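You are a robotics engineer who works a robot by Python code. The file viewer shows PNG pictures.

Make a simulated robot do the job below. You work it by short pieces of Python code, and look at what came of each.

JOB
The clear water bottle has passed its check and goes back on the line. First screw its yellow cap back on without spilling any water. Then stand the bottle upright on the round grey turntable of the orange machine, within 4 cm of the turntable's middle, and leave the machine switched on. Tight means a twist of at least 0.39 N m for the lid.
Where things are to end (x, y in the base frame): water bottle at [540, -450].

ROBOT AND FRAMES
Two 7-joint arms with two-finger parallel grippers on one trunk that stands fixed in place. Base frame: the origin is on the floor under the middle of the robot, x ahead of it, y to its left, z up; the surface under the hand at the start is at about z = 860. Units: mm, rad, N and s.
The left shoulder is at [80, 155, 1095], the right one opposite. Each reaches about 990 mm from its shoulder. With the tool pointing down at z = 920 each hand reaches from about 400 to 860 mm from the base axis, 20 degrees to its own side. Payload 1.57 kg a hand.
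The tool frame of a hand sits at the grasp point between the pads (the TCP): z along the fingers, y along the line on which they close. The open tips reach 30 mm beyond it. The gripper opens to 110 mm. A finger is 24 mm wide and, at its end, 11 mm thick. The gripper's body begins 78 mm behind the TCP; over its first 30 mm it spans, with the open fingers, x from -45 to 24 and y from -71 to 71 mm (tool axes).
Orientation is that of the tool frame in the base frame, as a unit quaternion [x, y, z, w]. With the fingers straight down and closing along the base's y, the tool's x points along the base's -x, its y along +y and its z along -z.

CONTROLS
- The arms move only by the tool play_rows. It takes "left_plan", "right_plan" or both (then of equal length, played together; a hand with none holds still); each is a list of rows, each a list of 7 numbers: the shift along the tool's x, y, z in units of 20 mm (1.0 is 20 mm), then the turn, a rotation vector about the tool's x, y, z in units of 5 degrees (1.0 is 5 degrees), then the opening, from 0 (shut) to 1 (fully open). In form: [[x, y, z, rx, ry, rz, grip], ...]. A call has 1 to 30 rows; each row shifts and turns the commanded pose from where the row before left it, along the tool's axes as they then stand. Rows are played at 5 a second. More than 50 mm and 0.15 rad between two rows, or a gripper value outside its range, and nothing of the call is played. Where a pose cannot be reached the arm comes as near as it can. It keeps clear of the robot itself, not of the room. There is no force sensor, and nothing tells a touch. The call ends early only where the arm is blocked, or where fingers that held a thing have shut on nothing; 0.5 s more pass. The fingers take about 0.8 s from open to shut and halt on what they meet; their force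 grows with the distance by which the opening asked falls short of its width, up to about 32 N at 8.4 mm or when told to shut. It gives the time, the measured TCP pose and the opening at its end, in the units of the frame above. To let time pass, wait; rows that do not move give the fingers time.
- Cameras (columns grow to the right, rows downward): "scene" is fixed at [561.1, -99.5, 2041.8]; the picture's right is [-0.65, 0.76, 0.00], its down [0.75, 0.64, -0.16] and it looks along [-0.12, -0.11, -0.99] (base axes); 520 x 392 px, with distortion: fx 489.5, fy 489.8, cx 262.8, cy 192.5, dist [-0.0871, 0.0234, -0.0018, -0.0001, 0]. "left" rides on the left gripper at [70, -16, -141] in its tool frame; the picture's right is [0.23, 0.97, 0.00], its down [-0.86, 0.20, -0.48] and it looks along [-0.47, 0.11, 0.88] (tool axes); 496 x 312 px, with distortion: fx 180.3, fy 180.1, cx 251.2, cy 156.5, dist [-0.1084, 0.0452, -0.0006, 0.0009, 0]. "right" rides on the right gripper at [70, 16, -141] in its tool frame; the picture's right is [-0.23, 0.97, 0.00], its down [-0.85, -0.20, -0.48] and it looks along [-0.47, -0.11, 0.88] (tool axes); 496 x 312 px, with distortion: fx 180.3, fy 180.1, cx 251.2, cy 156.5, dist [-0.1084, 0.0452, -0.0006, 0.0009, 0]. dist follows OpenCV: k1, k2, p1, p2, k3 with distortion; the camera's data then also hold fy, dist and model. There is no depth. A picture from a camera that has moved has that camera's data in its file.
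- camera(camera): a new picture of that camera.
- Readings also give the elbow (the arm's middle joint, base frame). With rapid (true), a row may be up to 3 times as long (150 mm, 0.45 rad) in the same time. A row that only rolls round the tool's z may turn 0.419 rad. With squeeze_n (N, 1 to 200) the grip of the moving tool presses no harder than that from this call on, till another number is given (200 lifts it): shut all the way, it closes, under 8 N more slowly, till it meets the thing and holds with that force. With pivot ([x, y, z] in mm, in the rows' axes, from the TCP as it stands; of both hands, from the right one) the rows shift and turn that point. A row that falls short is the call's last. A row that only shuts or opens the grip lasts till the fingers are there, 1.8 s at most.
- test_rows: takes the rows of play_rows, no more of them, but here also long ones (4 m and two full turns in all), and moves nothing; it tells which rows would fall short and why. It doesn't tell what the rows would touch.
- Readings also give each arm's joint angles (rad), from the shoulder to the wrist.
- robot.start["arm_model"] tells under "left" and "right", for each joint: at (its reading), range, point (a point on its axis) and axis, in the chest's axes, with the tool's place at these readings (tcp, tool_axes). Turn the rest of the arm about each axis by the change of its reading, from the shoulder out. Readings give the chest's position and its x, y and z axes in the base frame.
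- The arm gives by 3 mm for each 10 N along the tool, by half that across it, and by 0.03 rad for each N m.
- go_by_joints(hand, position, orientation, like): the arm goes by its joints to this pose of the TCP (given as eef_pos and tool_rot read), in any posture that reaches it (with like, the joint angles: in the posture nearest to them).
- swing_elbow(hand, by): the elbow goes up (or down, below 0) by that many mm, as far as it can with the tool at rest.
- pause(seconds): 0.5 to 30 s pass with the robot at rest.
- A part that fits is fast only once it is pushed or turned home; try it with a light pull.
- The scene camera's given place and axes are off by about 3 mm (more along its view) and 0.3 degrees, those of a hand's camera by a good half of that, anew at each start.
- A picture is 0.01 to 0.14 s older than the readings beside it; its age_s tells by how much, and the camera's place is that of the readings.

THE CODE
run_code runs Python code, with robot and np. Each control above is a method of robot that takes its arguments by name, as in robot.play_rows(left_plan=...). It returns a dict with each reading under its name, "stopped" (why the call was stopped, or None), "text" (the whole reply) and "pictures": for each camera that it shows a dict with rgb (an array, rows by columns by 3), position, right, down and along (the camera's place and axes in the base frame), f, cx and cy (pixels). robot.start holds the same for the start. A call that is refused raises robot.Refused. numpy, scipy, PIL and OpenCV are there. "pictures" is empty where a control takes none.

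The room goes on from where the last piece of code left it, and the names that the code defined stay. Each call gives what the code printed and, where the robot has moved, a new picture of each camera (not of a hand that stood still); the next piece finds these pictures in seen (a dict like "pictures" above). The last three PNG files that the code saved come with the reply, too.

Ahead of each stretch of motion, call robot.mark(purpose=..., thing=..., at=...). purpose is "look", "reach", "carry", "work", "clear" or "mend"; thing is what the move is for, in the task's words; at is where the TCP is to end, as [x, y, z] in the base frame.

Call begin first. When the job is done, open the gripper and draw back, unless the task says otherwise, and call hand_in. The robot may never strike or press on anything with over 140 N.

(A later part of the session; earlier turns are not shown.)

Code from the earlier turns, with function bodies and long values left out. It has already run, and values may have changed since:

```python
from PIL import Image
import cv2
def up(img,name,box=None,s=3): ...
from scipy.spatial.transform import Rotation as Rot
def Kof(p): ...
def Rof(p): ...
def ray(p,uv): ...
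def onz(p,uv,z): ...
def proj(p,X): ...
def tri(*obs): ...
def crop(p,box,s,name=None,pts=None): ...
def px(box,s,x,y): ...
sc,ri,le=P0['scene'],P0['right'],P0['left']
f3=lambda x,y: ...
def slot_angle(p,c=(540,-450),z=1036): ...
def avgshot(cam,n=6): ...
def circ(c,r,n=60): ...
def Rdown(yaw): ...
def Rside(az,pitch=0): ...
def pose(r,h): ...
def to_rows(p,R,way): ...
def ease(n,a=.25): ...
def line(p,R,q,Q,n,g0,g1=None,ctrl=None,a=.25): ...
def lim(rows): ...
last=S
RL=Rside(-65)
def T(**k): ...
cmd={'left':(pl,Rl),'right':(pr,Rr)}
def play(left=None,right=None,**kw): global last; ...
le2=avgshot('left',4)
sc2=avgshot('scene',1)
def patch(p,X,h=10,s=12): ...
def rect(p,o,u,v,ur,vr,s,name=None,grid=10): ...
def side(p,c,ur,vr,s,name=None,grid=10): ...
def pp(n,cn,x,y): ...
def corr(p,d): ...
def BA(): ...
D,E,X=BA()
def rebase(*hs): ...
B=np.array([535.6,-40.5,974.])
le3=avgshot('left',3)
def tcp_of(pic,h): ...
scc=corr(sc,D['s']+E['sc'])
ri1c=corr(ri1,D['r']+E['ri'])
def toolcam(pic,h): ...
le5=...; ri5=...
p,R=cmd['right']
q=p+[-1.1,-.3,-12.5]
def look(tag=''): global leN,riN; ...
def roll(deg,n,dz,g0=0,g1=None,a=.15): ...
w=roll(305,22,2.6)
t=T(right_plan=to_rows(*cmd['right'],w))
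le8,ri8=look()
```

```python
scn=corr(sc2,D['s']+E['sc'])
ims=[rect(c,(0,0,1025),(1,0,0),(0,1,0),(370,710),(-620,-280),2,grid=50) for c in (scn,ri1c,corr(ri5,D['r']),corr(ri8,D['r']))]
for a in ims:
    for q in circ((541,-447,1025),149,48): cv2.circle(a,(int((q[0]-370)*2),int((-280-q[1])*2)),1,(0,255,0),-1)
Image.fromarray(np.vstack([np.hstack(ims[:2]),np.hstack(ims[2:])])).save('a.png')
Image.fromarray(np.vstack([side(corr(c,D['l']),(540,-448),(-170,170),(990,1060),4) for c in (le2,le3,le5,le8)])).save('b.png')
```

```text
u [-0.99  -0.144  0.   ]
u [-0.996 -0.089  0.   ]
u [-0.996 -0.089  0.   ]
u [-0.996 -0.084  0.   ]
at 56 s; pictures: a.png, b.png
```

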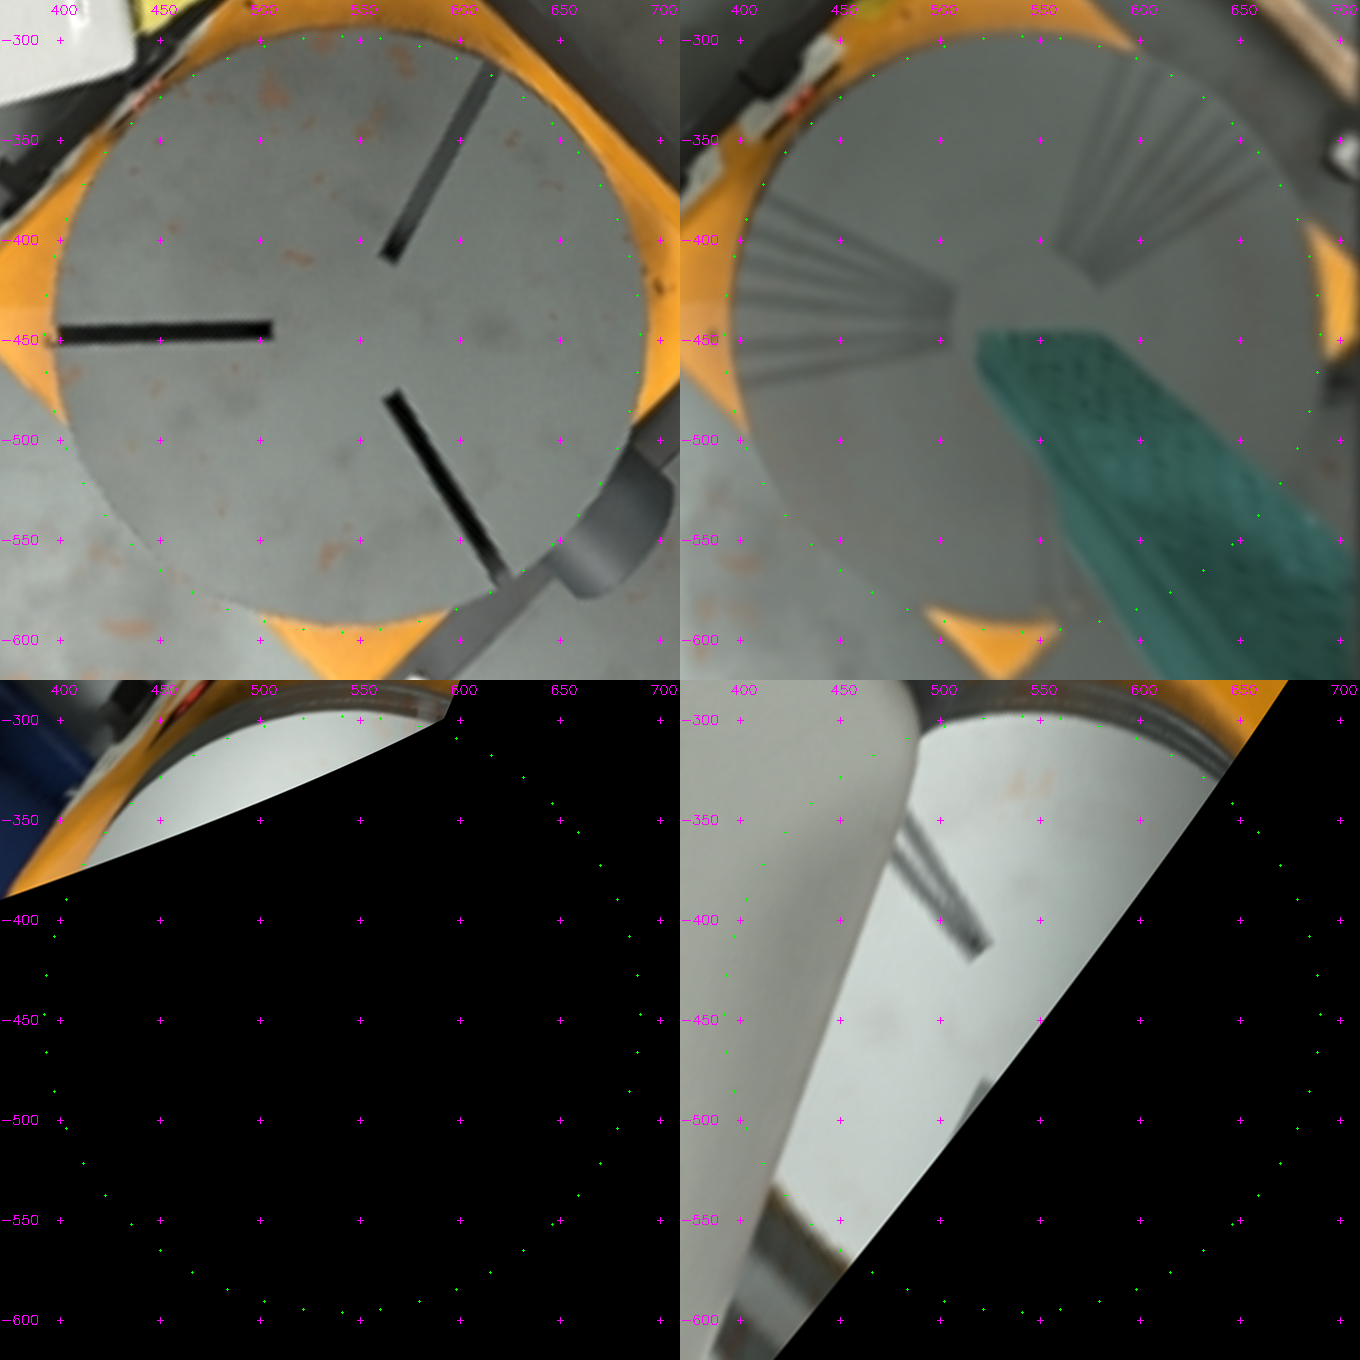

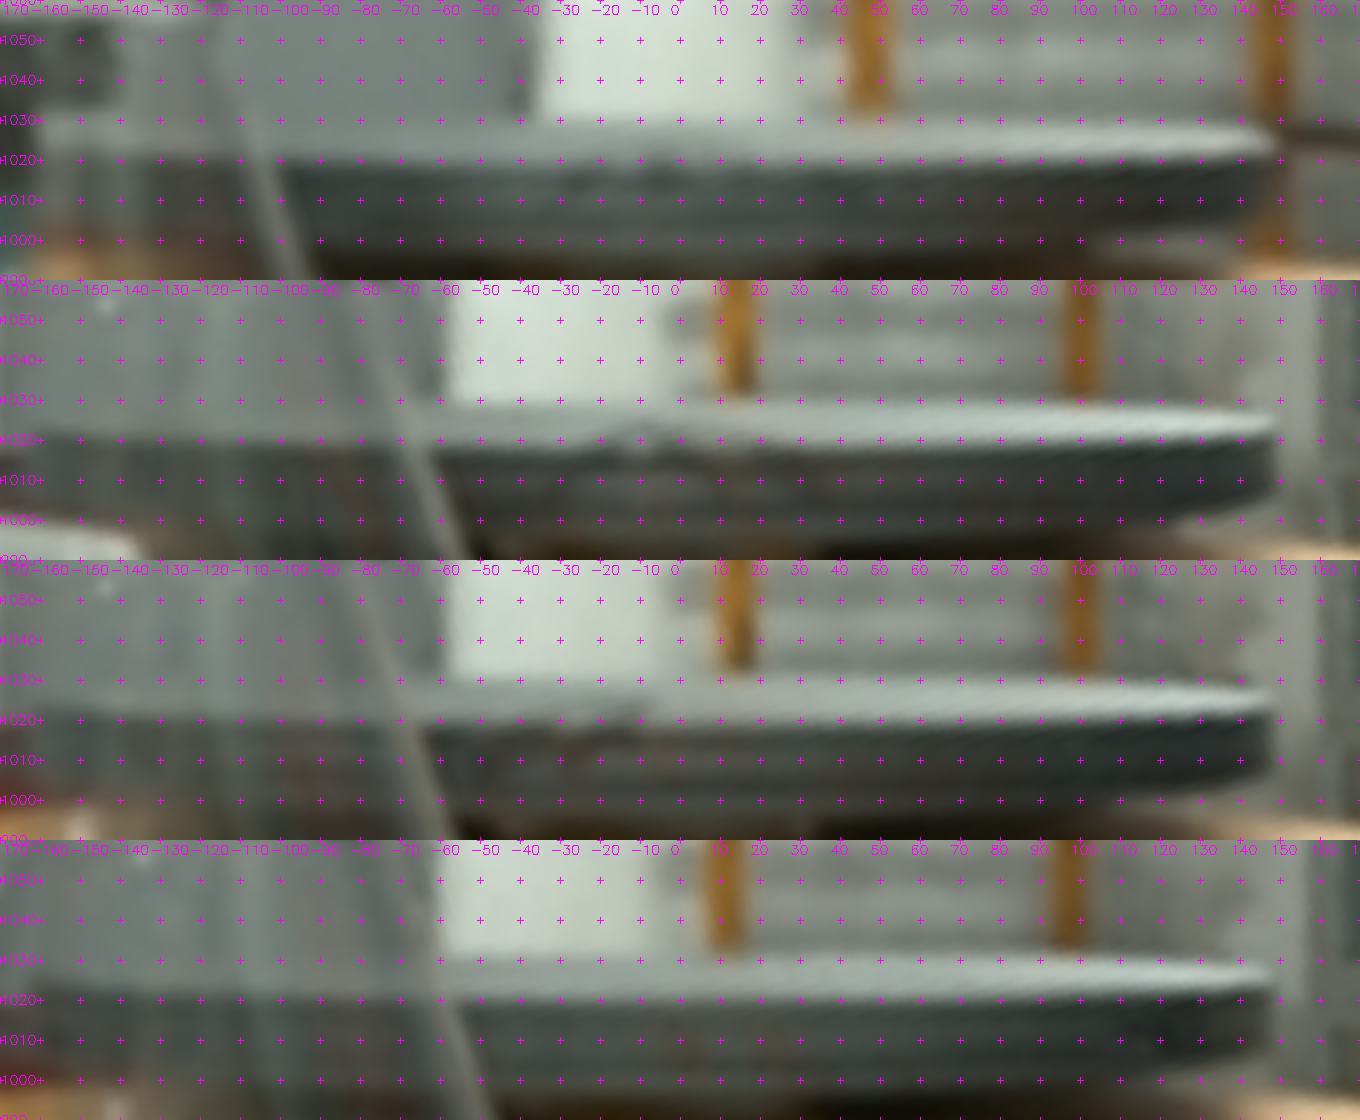

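```python
p,R=cmd['right']; q=p+[0,0,4.5]
robot.mark(purpose='work',thing='yellow cap',at=q.round(0).tolist())
r=play(right=line(p,R,q,R,3,0))
le9,ri9=look()
```

```text
t 56.6 stopped None
left [535.  -40.5 973.5] err [-0.6  0.  -0.5] rot err(deg) [ 0.02  0.18 -1.05] gap 60.0 q [0.274, 0.845, 0.164, 2.304, 1.836, 1.306, -0.098] elbow [389.2, 269.3, 1307.8]
right [ 536.3  -40.8 1096.6] err [ 0.2 -0.3 -2.7] rot err(deg) [-0.28  0.16  1.41] gap 30.5 q [-0.642, 0.328, -0.393, 1.775, -0.038, 1.107, 2.861] elbow [217.4, -130.6, 1466.1]
cam tcp [536.9 -40.1 972.7] [ 534.1  -39.8 1097.2] rot err [ 0.02  0.37 -1.07] [-0.19  0.18  1.28]
u [-0.951 -0.309  0.   ]
u [-0.951 -0.309  0.   ]
at 57 s; pictures: scene, left, a.png, b.png, c.png
```

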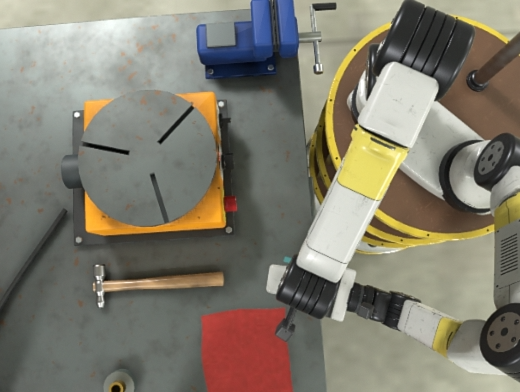

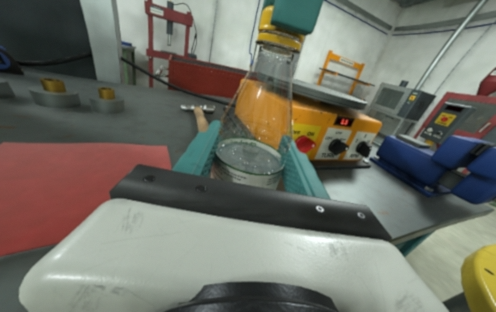

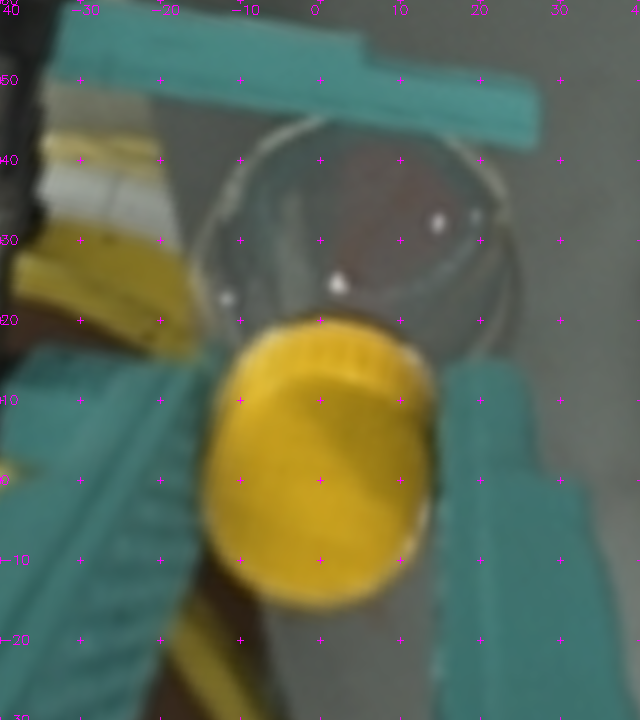

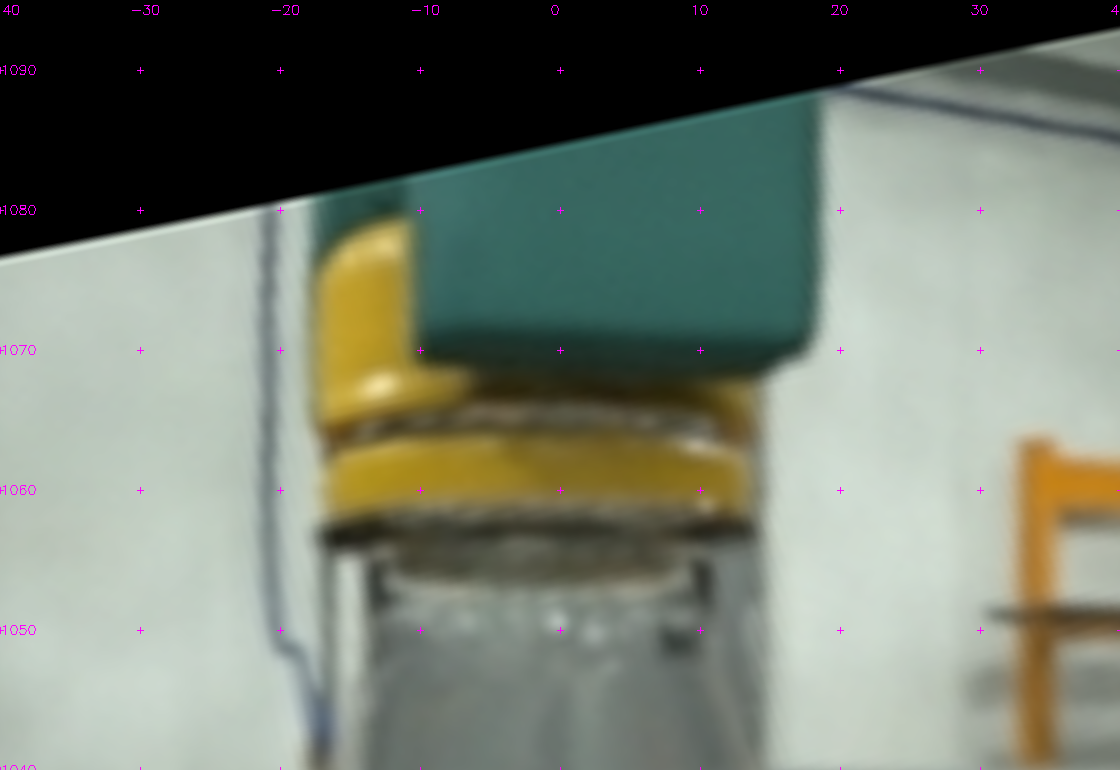

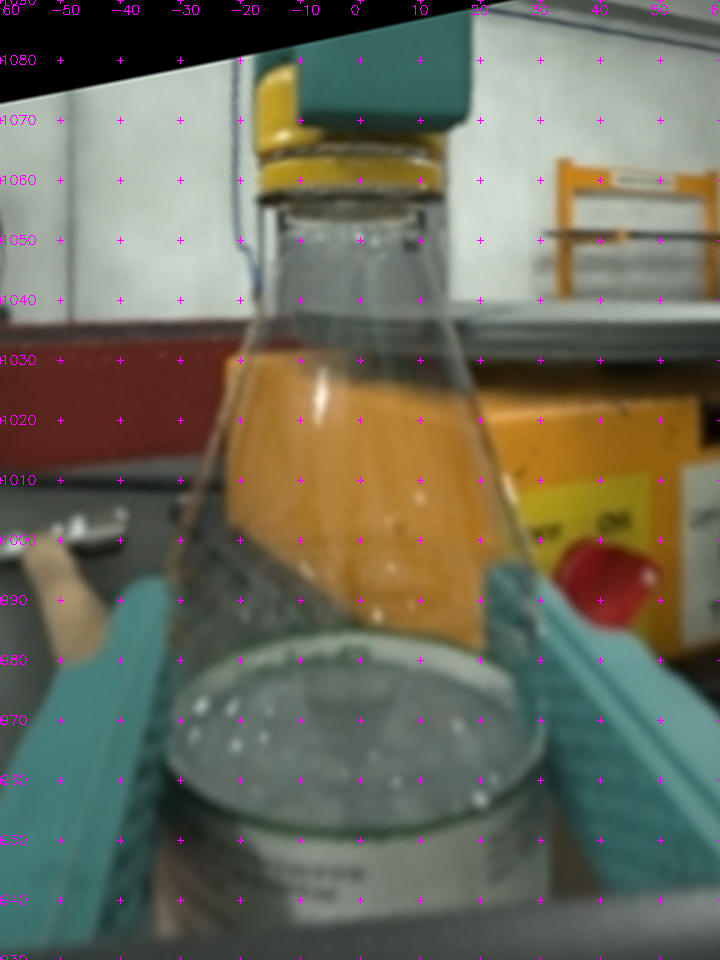

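```python
p,R=cmd['right']; PK=np.array([300,-390,1340.])
w=[(p,R,.65)]*4+line(p,R,PK,Rdown(-110),18,.65,1,ctrl=[p+[0,0,190],(470,-230,1340)],a=.3)
rows=to_rows(p,R,w); t=T(right_plan=rows); print(lim(rows),t); print(np.array([q for q,_,_ in w]).round(0)[3:11])
if t.startswith('every'):
    robot.mark(purpose='clear',thing='yellow cap',at=PK.tolist())
    r=play(right=w)
    le10,ri10=look()
```

```text
(np.float64(48.5), np.float64(0.054)) every row is in reach
[[ 536.  -40. 1099.]
 [ 536.  -41. 1103.]
 [ 536.  -41. 1116.]
 [ 535.  -43. 1135.]
 [ 533.  -48. 1161.]
 [ 529.  -58. 1190.]
 [ 522.  -76. 1222.]
 [ 512.  -98. 1249.]]
t 65.7 stopped None
left [533.9 -40.8 972.8] err [-1.7 -0.3 -1.2] rot err(deg) [-0.29 -0.01  0.11] gap 60.0 q [0.278, 0.853, 0.166, 2.311, 1.857, 1.314, -0.12] elbow [387.6, 270.5, 1309.3]
right [ 301.3 -390.3 1342.3] err [ 1.3 -0.3  2.3] rot err(deg) [-0.04  0.25  0.46] gap 108.0 q [-0.414, -0.353, -0.632, 1.538, -0.379, 1.843, 1.611] elbow [-3.8, -278.5, 1456.8]
cam tcp [535.2 -39.9 971.9] [ 300.9 -388.4 1341.7] rot err [-0.13  0.1   0.1 ] [0.13 0.24 0.53]
u [-0.951 -0.309  0.   ]
u [-0.951 -0.309  0.   ]
at 67 s; pictures: scene, right, left, a.png, b.png, c.png
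```

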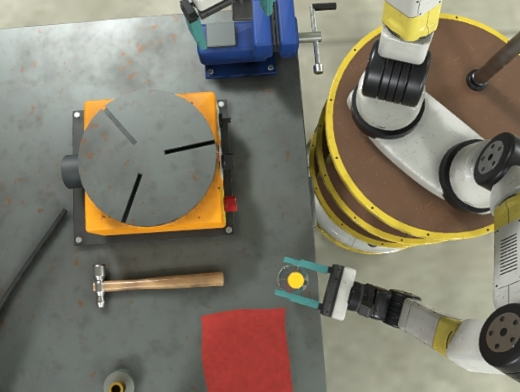

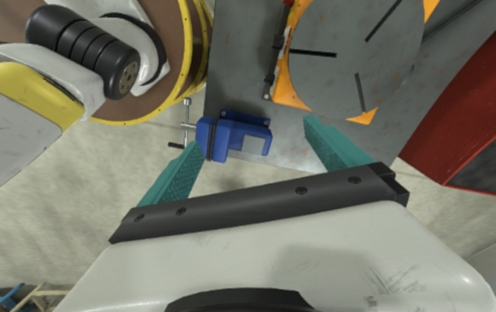

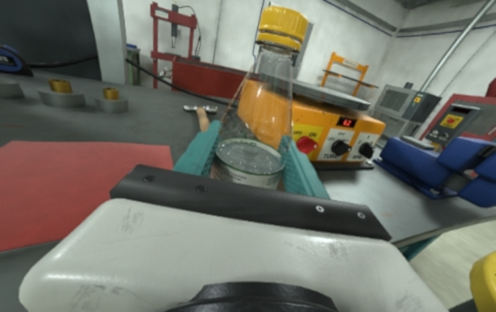

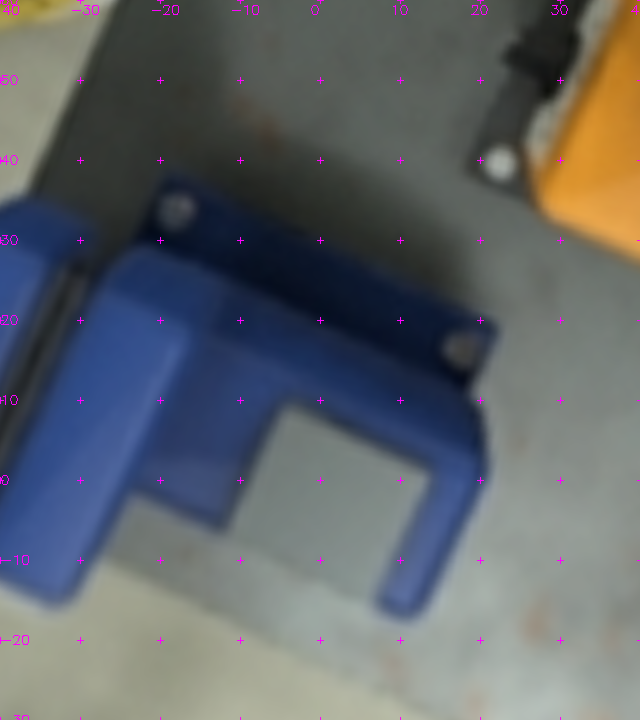

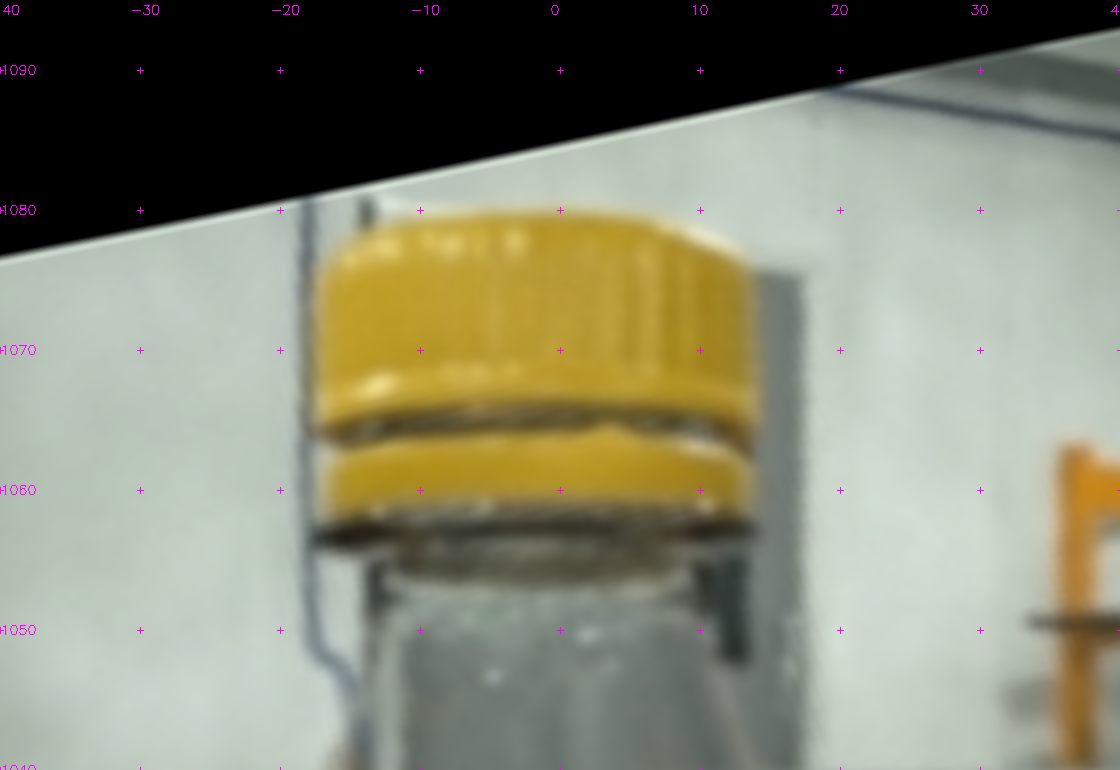

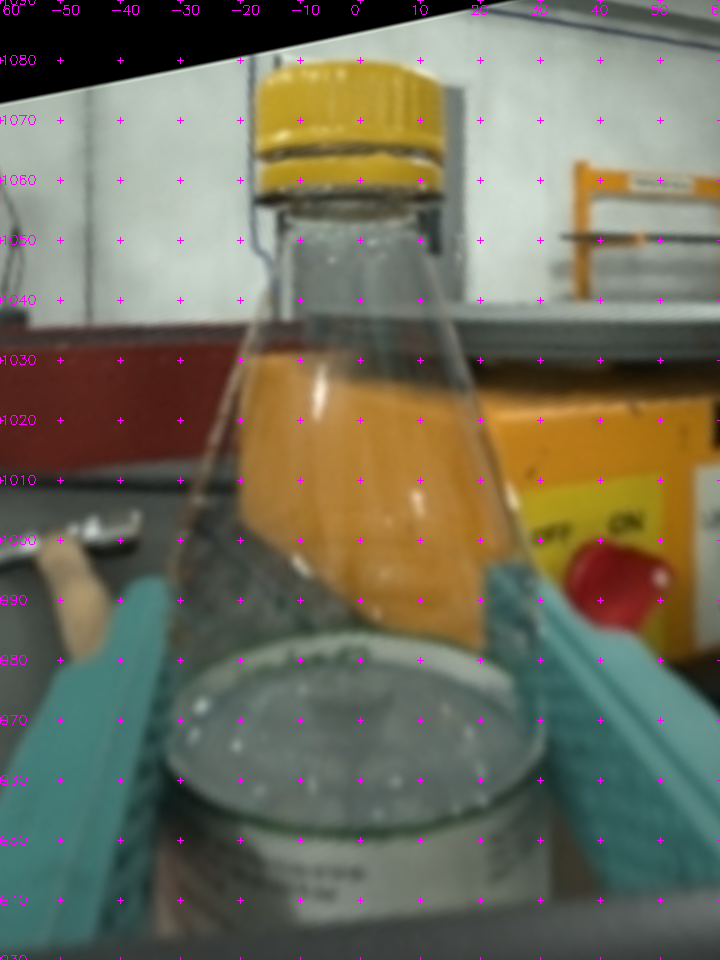

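```python
p,R=cmd['left']; G=np.array([543.,-446,1138.5])
w=line(p,R,G+[0,0,18],R,24,0,ctrl=[p+[0,0,270],(540,-230,1215)],a=.3)
rows=to_rows(p,R,w); t=T(left_plan=rows); print(lim(rows),t); print([(round(q[1]),round(q[2]-113.5)) for q,_,_ in w])
ok=all(q[2]-113.5>1040 for q,_,_ in w if q[1]<-175)
if ok and t.startswith('every'):
    robot.mark(purpose='carry',thing='water bottle',at=G.tolist())
    r=play(left=w)
    le11,ri11=look()
    sc11=corr(avgshot('scene',1),D['s']+E['sc']); ri11c=corr(ri11,D['r'])
    pL=(pose(r,'left')[0]+tcp_of(le11,'left')[0])/2
    pts=np.vstack([circ(pL+[0,0,-112],31,30),circ(pL+[0,0,-52],32.5,30),circ(pL+[0,0,104],15.5,20)])
    crop(ri11,(280,0,496,140),6,'a.png',proj(ri11c,pts))
    rect(sc11,(0,0,pL[2]+104),(1,0,0),(0,1,0),(470,620),(-520,-370),5,'b.png',grid=20)
```

```text
(np.float64(35.1), np.float64(0.0)) every row is in reach
[(-41, 864), (-41, 874), (-41, 889), (-43, 910), (-46, 935), (-53, 962), (-62, 990), (-77, 1016), (-94, 1037), (-114, 1054), (-137, 1066), (-162, 1075), (-190, 1080), (-220, 1082), (-251, 1081), (-285, 1078), (-319, 1073), (-352, 1066), (-380, 1060), (-404, 1054), (-422, 1049), (-435, 1046), (-443, 1044), (-446, 1043)]
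t 71.2 stopped stopped in row 7 (left hand): the held thing left the tool; the commanded pose is now the measured one
left [ 537.   -61.1 1100.3] err [ -6.  384.9 -56.2] rot err(deg) [-0.16  0.2   0.07] gap 27.2 q [0.232, 0.496, 0.255, 2.374, 1.934, 1.206, 0.157] elbow [296.4, 249.1, 1410.9]
right [ 301.4 -390.4 1342.2] err [ 1.4 -0.4  2.2] rot err(deg) [-0.04  0.25  0.46] gap 108.0 q [-0.414, -0.351, -0.632, 1.538, -0.379, 1.843, 1.609] elbow [-3.8, -278.5, 1456.8]
time: 71.2
left_eef_pos: [537.0, -61.1, 1100.3]
left_tool_rot: [0.597, -0.378, 0.596, 0.381]
left_finger_gap: 27.2
left_joint angles: [0.232, 0.496, 0.255, 2.374, 1.934, 1.206, 0.157]
left_elbow: [296.4, 249.1, 1410.9]
right_eef_pos: [301.4, -390.4, 1342.2]
right_tool_rot: [0.817, 0.577, -0.002, -0.001]
right_finger_gap: 108.0
right_joint angles: [-0.414, -0.351, -0.632, 1.538, -0.379, 1.843, 1.609]
right_elbow: [-3.8, -278.5, 1456.8]
left joints allow a turn about the tool's z of: [3.142, -2.967]
chest position: [82.4, 0.3, 1094.1]
chest axes: [[1.0, 0.0, -0.0022], [0.0, 1.0, 0.0005], [0.0022, -0.0005, 1.0]]
stopped in row 7 (left hand): the held thing left the tool; the commanded pose is now the measured one
cam tcp [ 537.1  -60.6 1099.3] [ 300.9 -388.6 1341.7] rot err [-0.17  0.41  0.06] [0.14 0.24 0.53]
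u [-0.951 -0.309  0.   ]
u [-0.951 -0.309  0.   ]
at 73 s; pictures: scene, left, c.png, a.png, b.png
```

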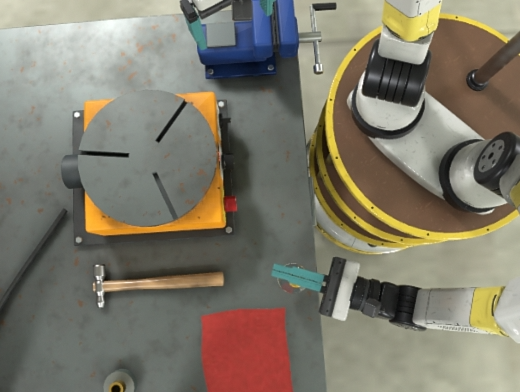

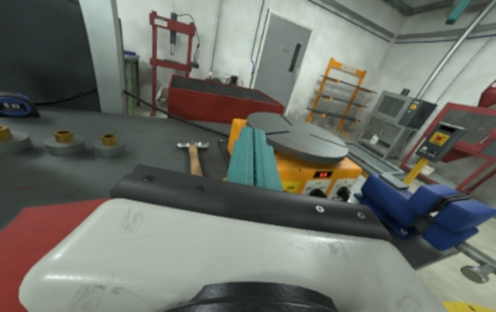

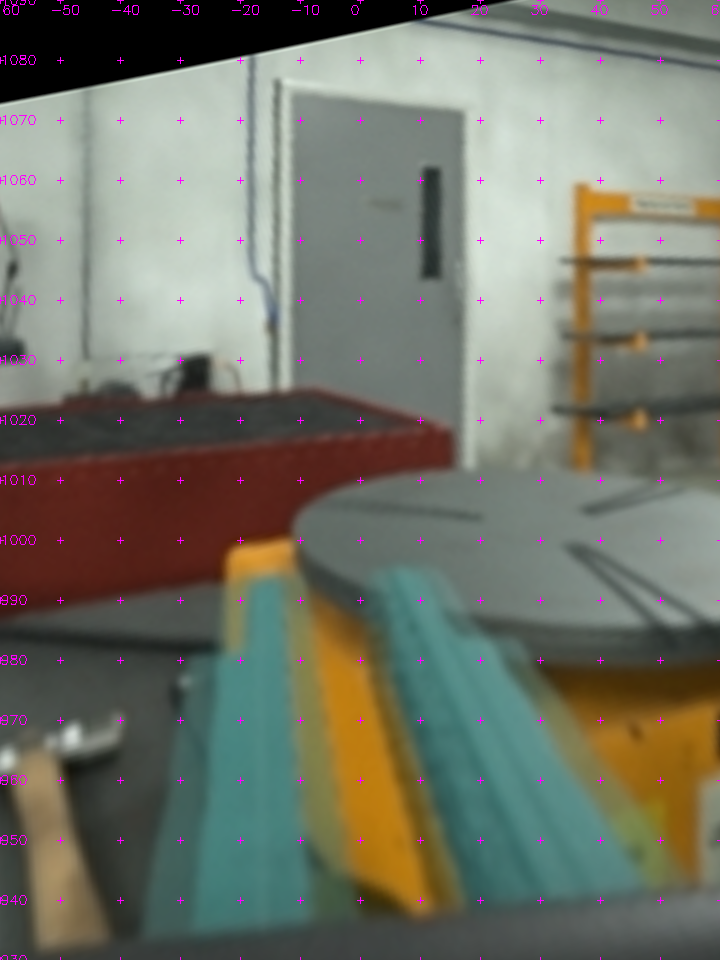

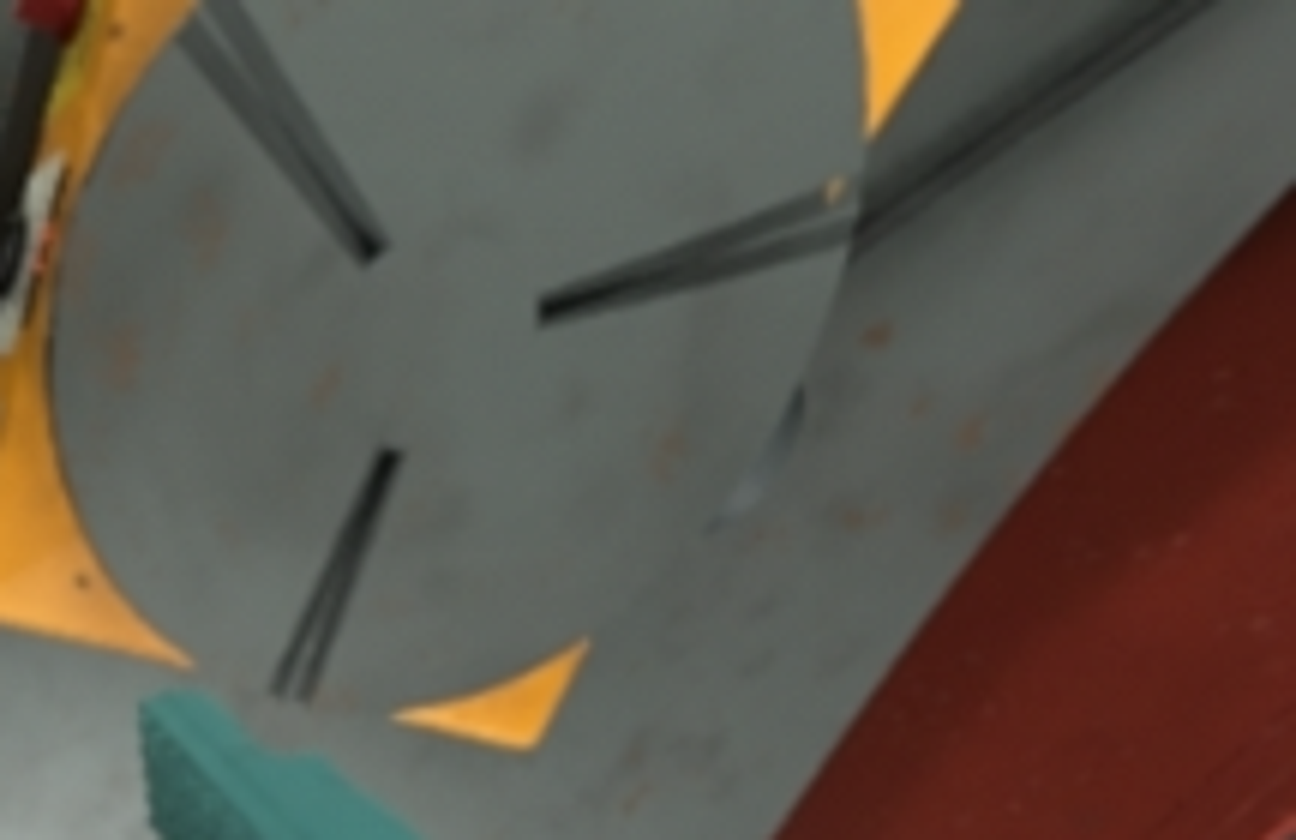

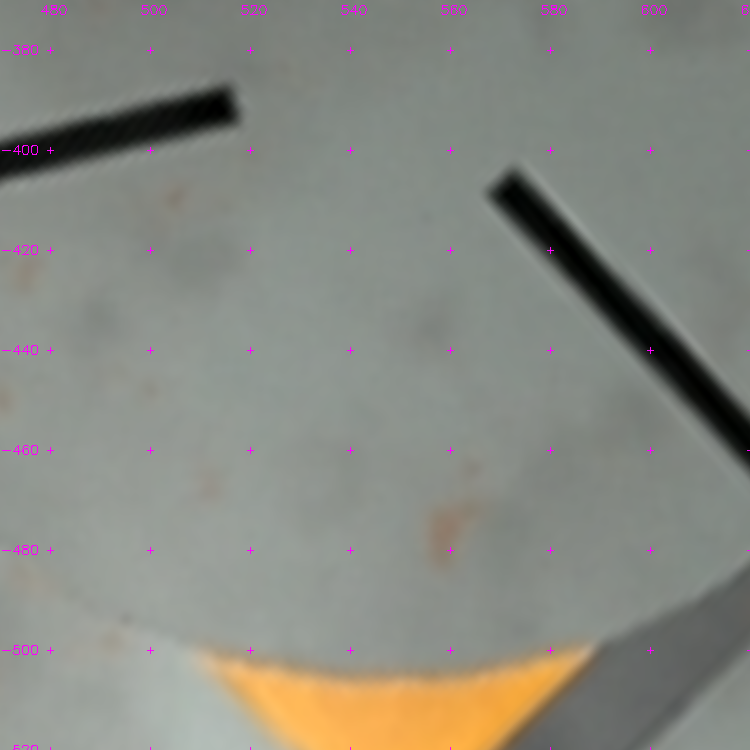

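```python
sc12=avgshot('scene',4); sc12c=corr(sc12,D['s']+E['sc']); le12=avgshot('left',2); ri12=avgshot('right',1)
print(tcp_of(le12,'left'))
a=crop(sc12,(255,240,335,320),9); b=crop(sc,(255,240,335,320),9)
Image.fromarray(np.hstack([a,b])).save('a.png')
ims=[rect(c,(0,0,z),(1,0,0),(0,1,0),(480,590),(-95,15),6) for z in (970,1076) for c in (sc12c,scc)]
Image.fromarray(np.vstack([np.hstack(ims[:2]),np.hstack(ims[2:])])).save('b.png')
up(le12['rgb'],'c.png',s=3)
```

```text
(array([ 536.8730115 ,  -60.55785242, 1099.5674049 ]), array([[ 9.16549545e-03, -9.05866448e-01,  4.23464251e-01],
       [ 3.55688723e-03, -4.23449825e-01, -9.05912575e-01],
       [ 9.99951670e-01,  9.80935217e-03, -6.59062648e-04]]))
at 76 s; pictures: a.png, b.png, c.png
```

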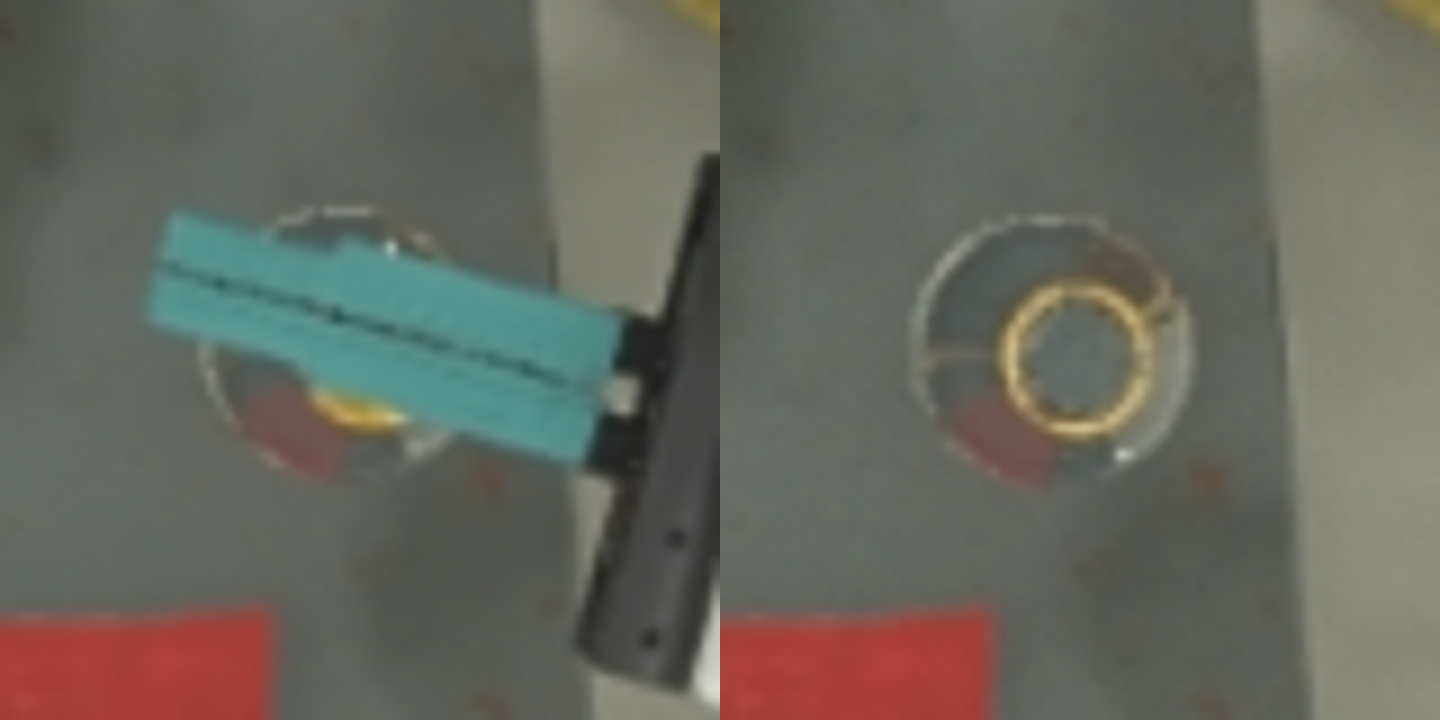

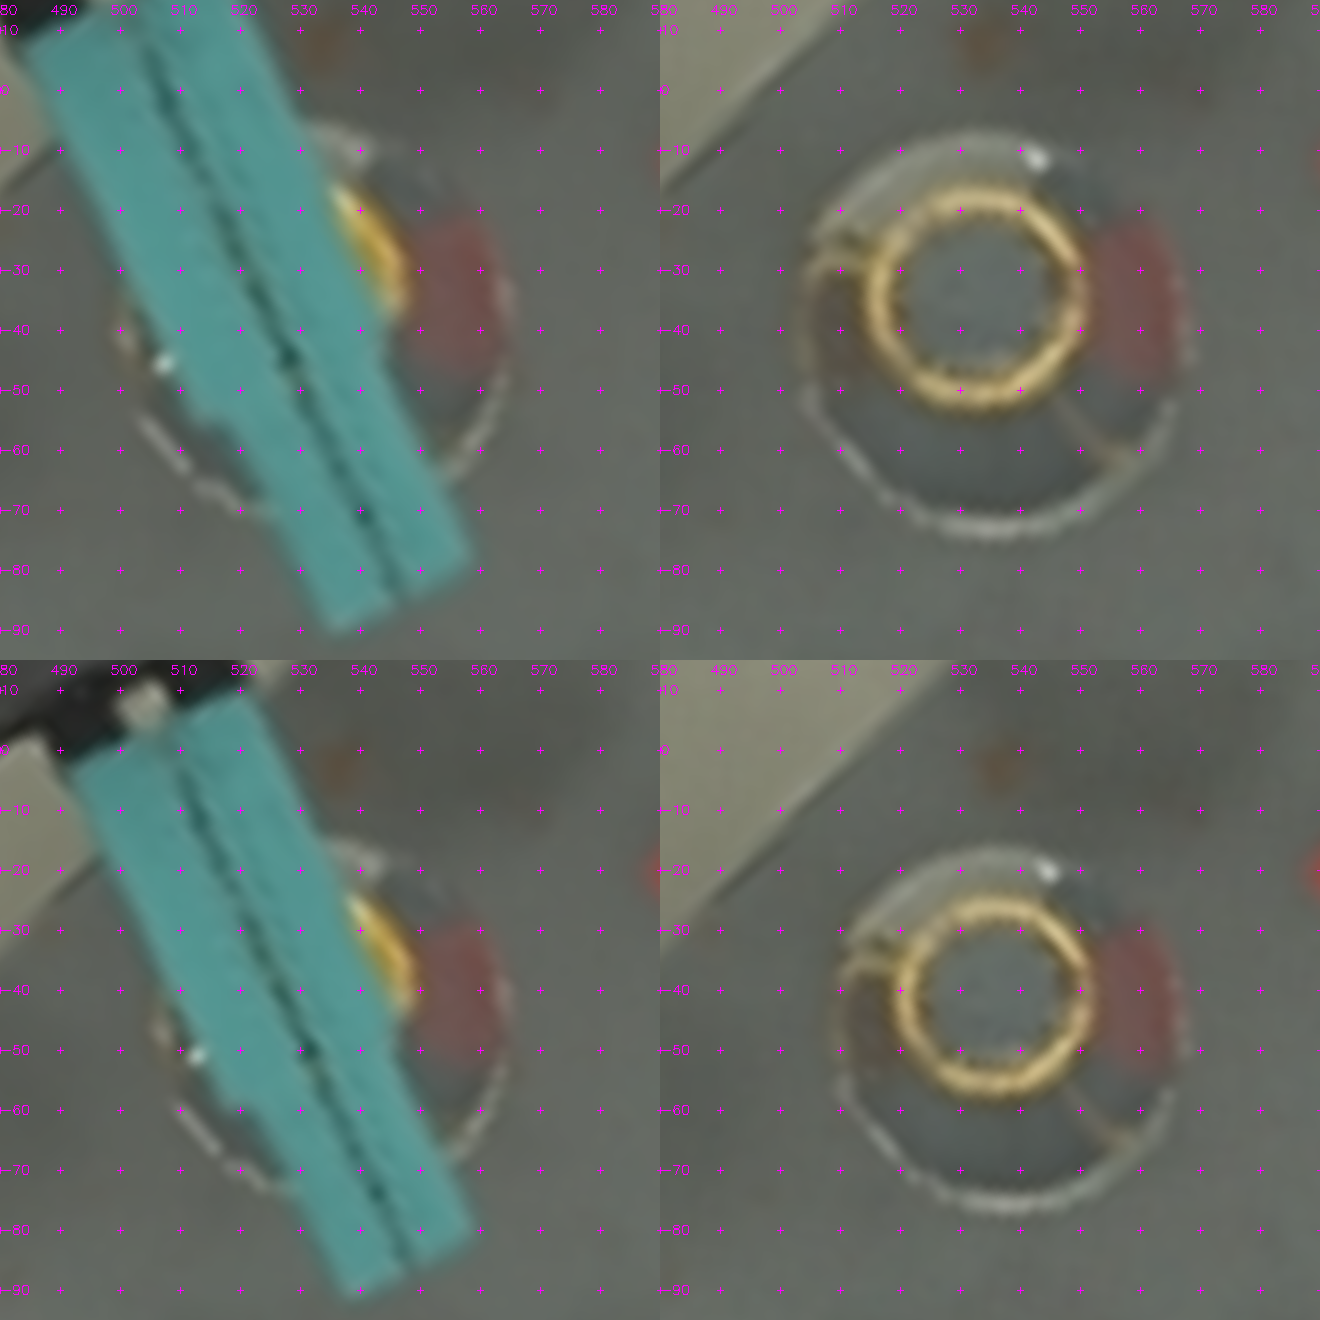

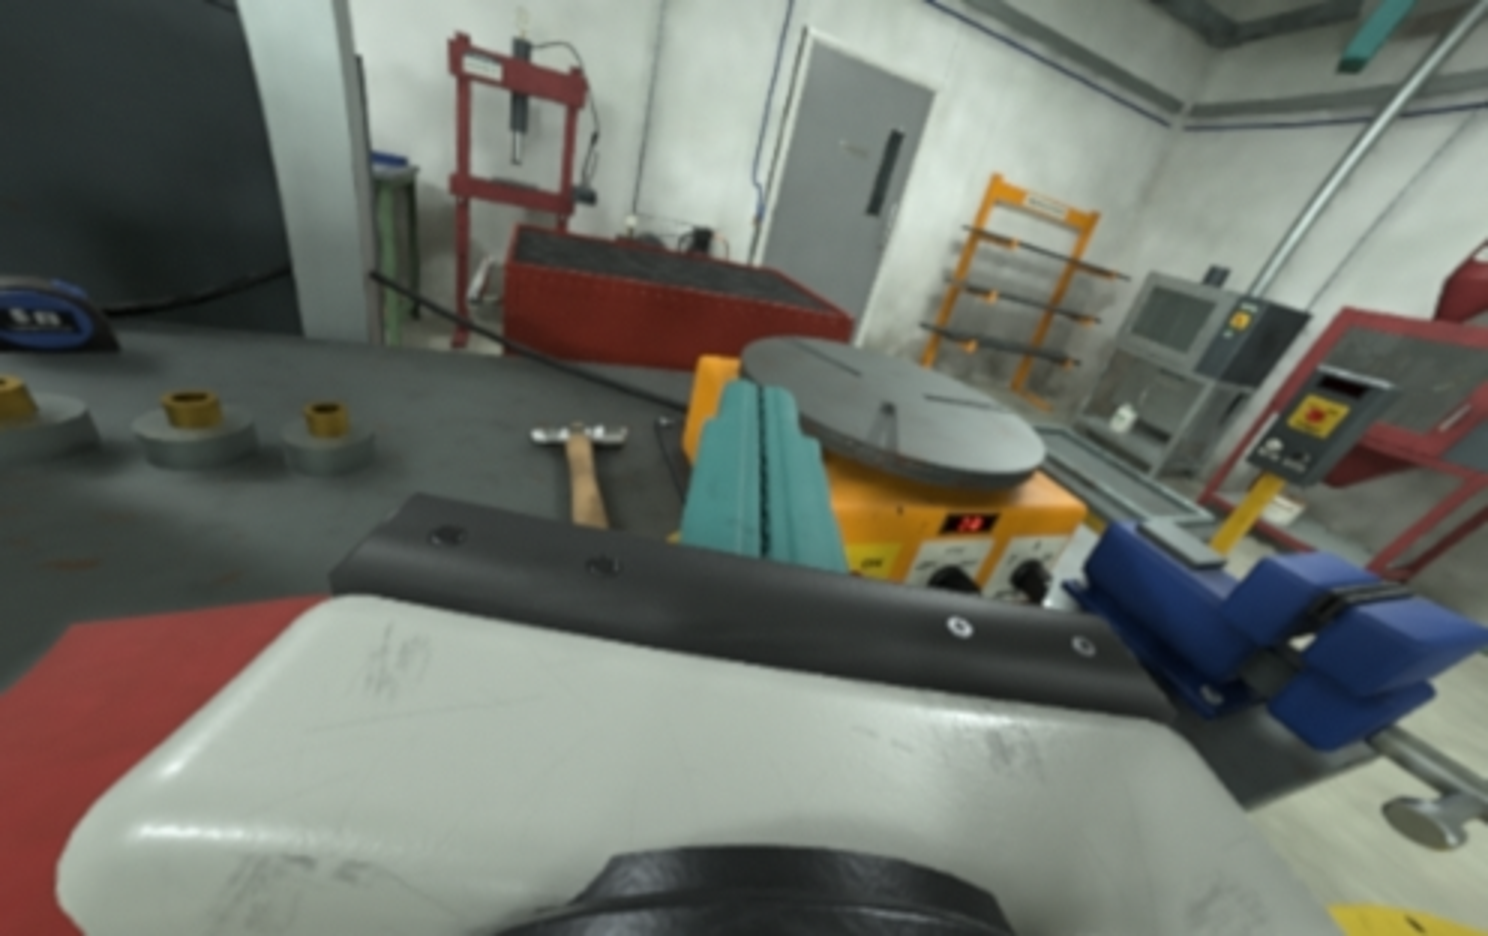

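```python
pa,Ra=pose(last,'left'); pb,Rb=tcp_of(le12,'left')
cmd['left']=((pa+pb)/2,Rot.from_matrix([Ra,Rb]).mean().as_matrix())
p,R=cmd['left']; B2=np.array([533,-38.5,941.])
w=[(p,R,1)]*3+line(p,R,B2,RL,13,1,ctrl=[(533,-38.5,1090)],a=.35)
rows=to_rows(p,R,w); t=T(left_plan=rows); print(lim(rows),t); print(np.array([q for q,_,_ in w]).round(0)[2:9])
if t.startswith('every'):
    robot.mark(purpose='mend',thing='water bottle',at=B2.tolist())
    r=play(left=w)
    le13=avgshot('left',2); print(tcp_of(le13,'left')[0])
    side(corr(le13,D['l']),B2,(-70,70),(890,1060),6,'a.png')
    sc13=corr(avgshot('scene',2),D['s']+E['sc'])
    Image.fromarray(np.hstack([rect(sc13,(0,0,z),(1,0,0),(0,1,0),(460,610),(-115,35),4,grid=20) for z in (965,1076)])).save('b.png')
```

```text
(np.float64(25.7), np.float64(0.001)) every row is in reach
[[ 537.  -61. 1100.]
 [ 537.  -60. 1100.]
 [ 537.  -59. 1099.]
 [ 536.  -56. 1096.]
 [ 535.  -53. 1090.]
 [ 535.  -49. 1079.]
 [ 534.  -45. 1064.]]
t 83.2 stopped None
left [533.9 -39.6 941.7] err [ 0.9 -1.1  0.7] rot err(deg) [ 0.09 -0.16  0.  ] gap 110.2 q [0.286, 0.937, 0.157, 2.281, 1.845, 1.323, -0.178] elbow [406.5, 275.3, 1277.3]
right [ 301.4 -390.3 1342.3] err [ 1.4 -0.3  2.3] rot err(deg) [-0.04  0.25  0.46] gap 108.0 q [-0.414, -0.353, -0.632, 1.538, -0.379, 1.843, 1.611] elbow [-3.8, -278.5, 1456.8]
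[534.8184175  -38.79760559 940.65783384]
u [-0.95  -0.312  0.   ]
at 85 s; pictures: scene, left, a.png, b.png
```

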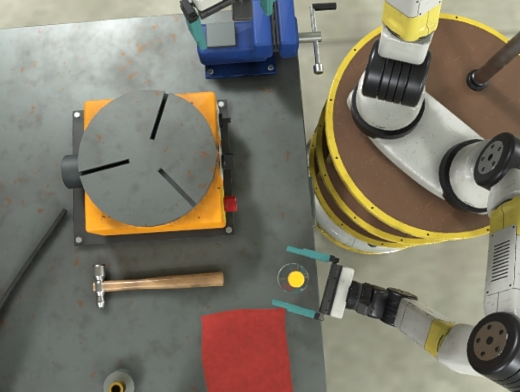

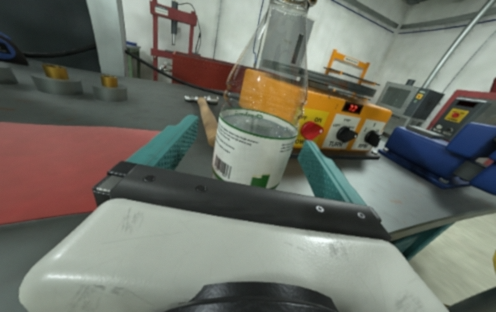

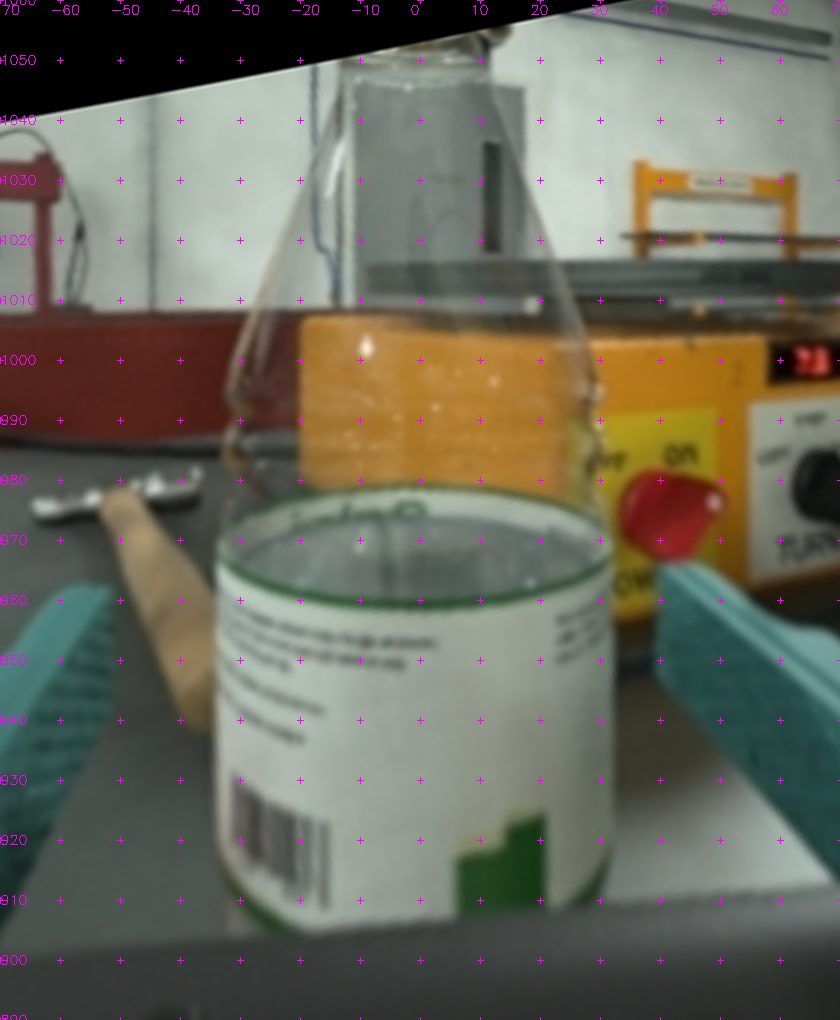

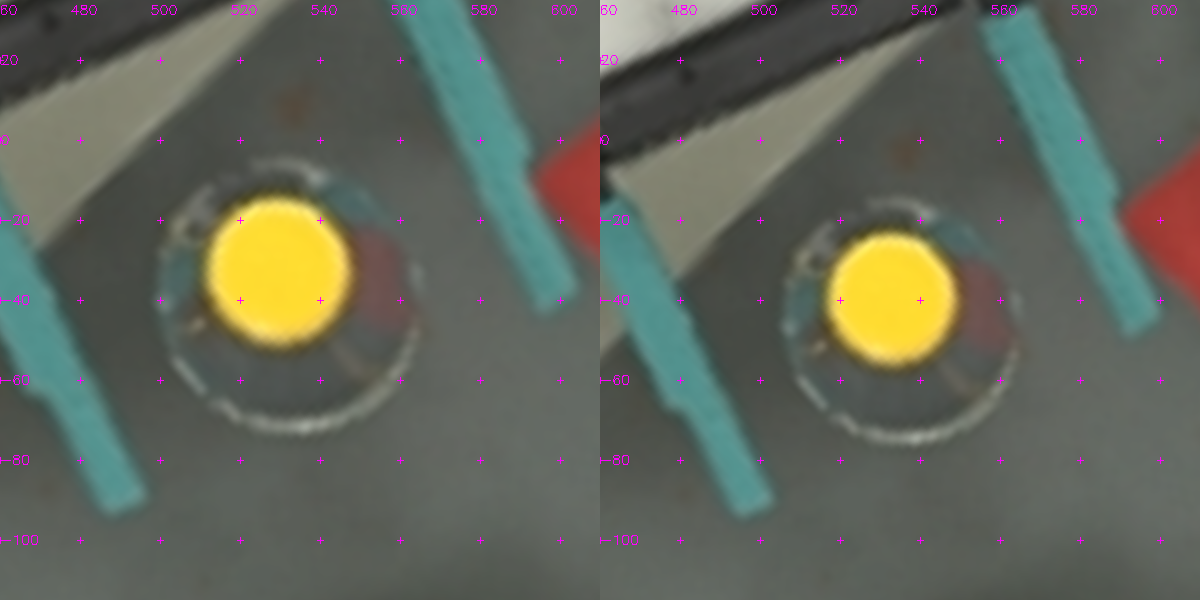

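```python
GB=.46
p,R=cmd['left']
robot.mark(purpose='mend',thing='water bottle',at=(p+[0,0,8]).tolist())
r=play(left=[(p,R,g) for g in (.8,.66,.58,GB,GB,GB)],squeeze_n=200)
le14=avgshot('left',2)
if r['left_finger_gap']>54:
    r=play(left=line(p,R,p+[0,0,8],R,4,GB))
le15=avgshot('left',2); print(tcp_of(le14,'left')[0],tcp_of(le15,'left')[0])
def held(*pics,name='a.png'):
    out=[]
    for pic in pics:
        fx=dict(corr(le13,D['l'])); fx['rgb']=pic['rgb']; out.append(side(fx,B2,(-55,55),(890,1060),6))
    Image.fromarray(np.hstack(out)).save(name)
held(le14,le15)
```

```text
t 87.7 stopped None
left [533.7 -37.8 941.8] err [0.7 0.7 0.8] rot err(deg) [-0.2  -0.16  0.07] gap 58.5 q [0.29, 0.941, 0.157, 2.279, 1.841, 1.326, -0.176] elbow [406.3, 276.8, 1278.0]
right [ 301.5 -390.4 1342.3] err [ 1.5 -0.4  2.3] rot err(deg) [-0.04  0.25  0.46] gap 108.0 q [-0.414, -0.353, -0.632, 1.538, -0.379, 1.843, 1.609] elbow [-3.8, -278.5, 1456.8]
t 89.4 stopped None
left [533.7 -38.9 949.6] err [ 0.7 -0.4  0.6] rot err(deg) [-0.09 -0.14  0.18] gap 58.5 q [0.29, 0.916, 0.161, 2.292, 1.845, 1.321, -0.164] elbow [403.3, 276.9, 1285.4]
right [ 301.4 -390.4 1342.3] err [ 1.4 -0.4  2.3] rot err(deg) [-0.04  0.25  0.46] gap 108.0 q [-0.414, -0.353, -0.632, 1.538, -0.379, 1.843, 1.611] elbow [-3.8, -278.5, 1456.8]
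[534.58309478 -37.85177247 942.17857303] [533.95111809 -37.20502895 948.7985462 ]
u [-0.95  -0.312  0.   ]
u [-0.95  -0.312  0.   ]
at 90 s; pictures: scene, left, a.png
```

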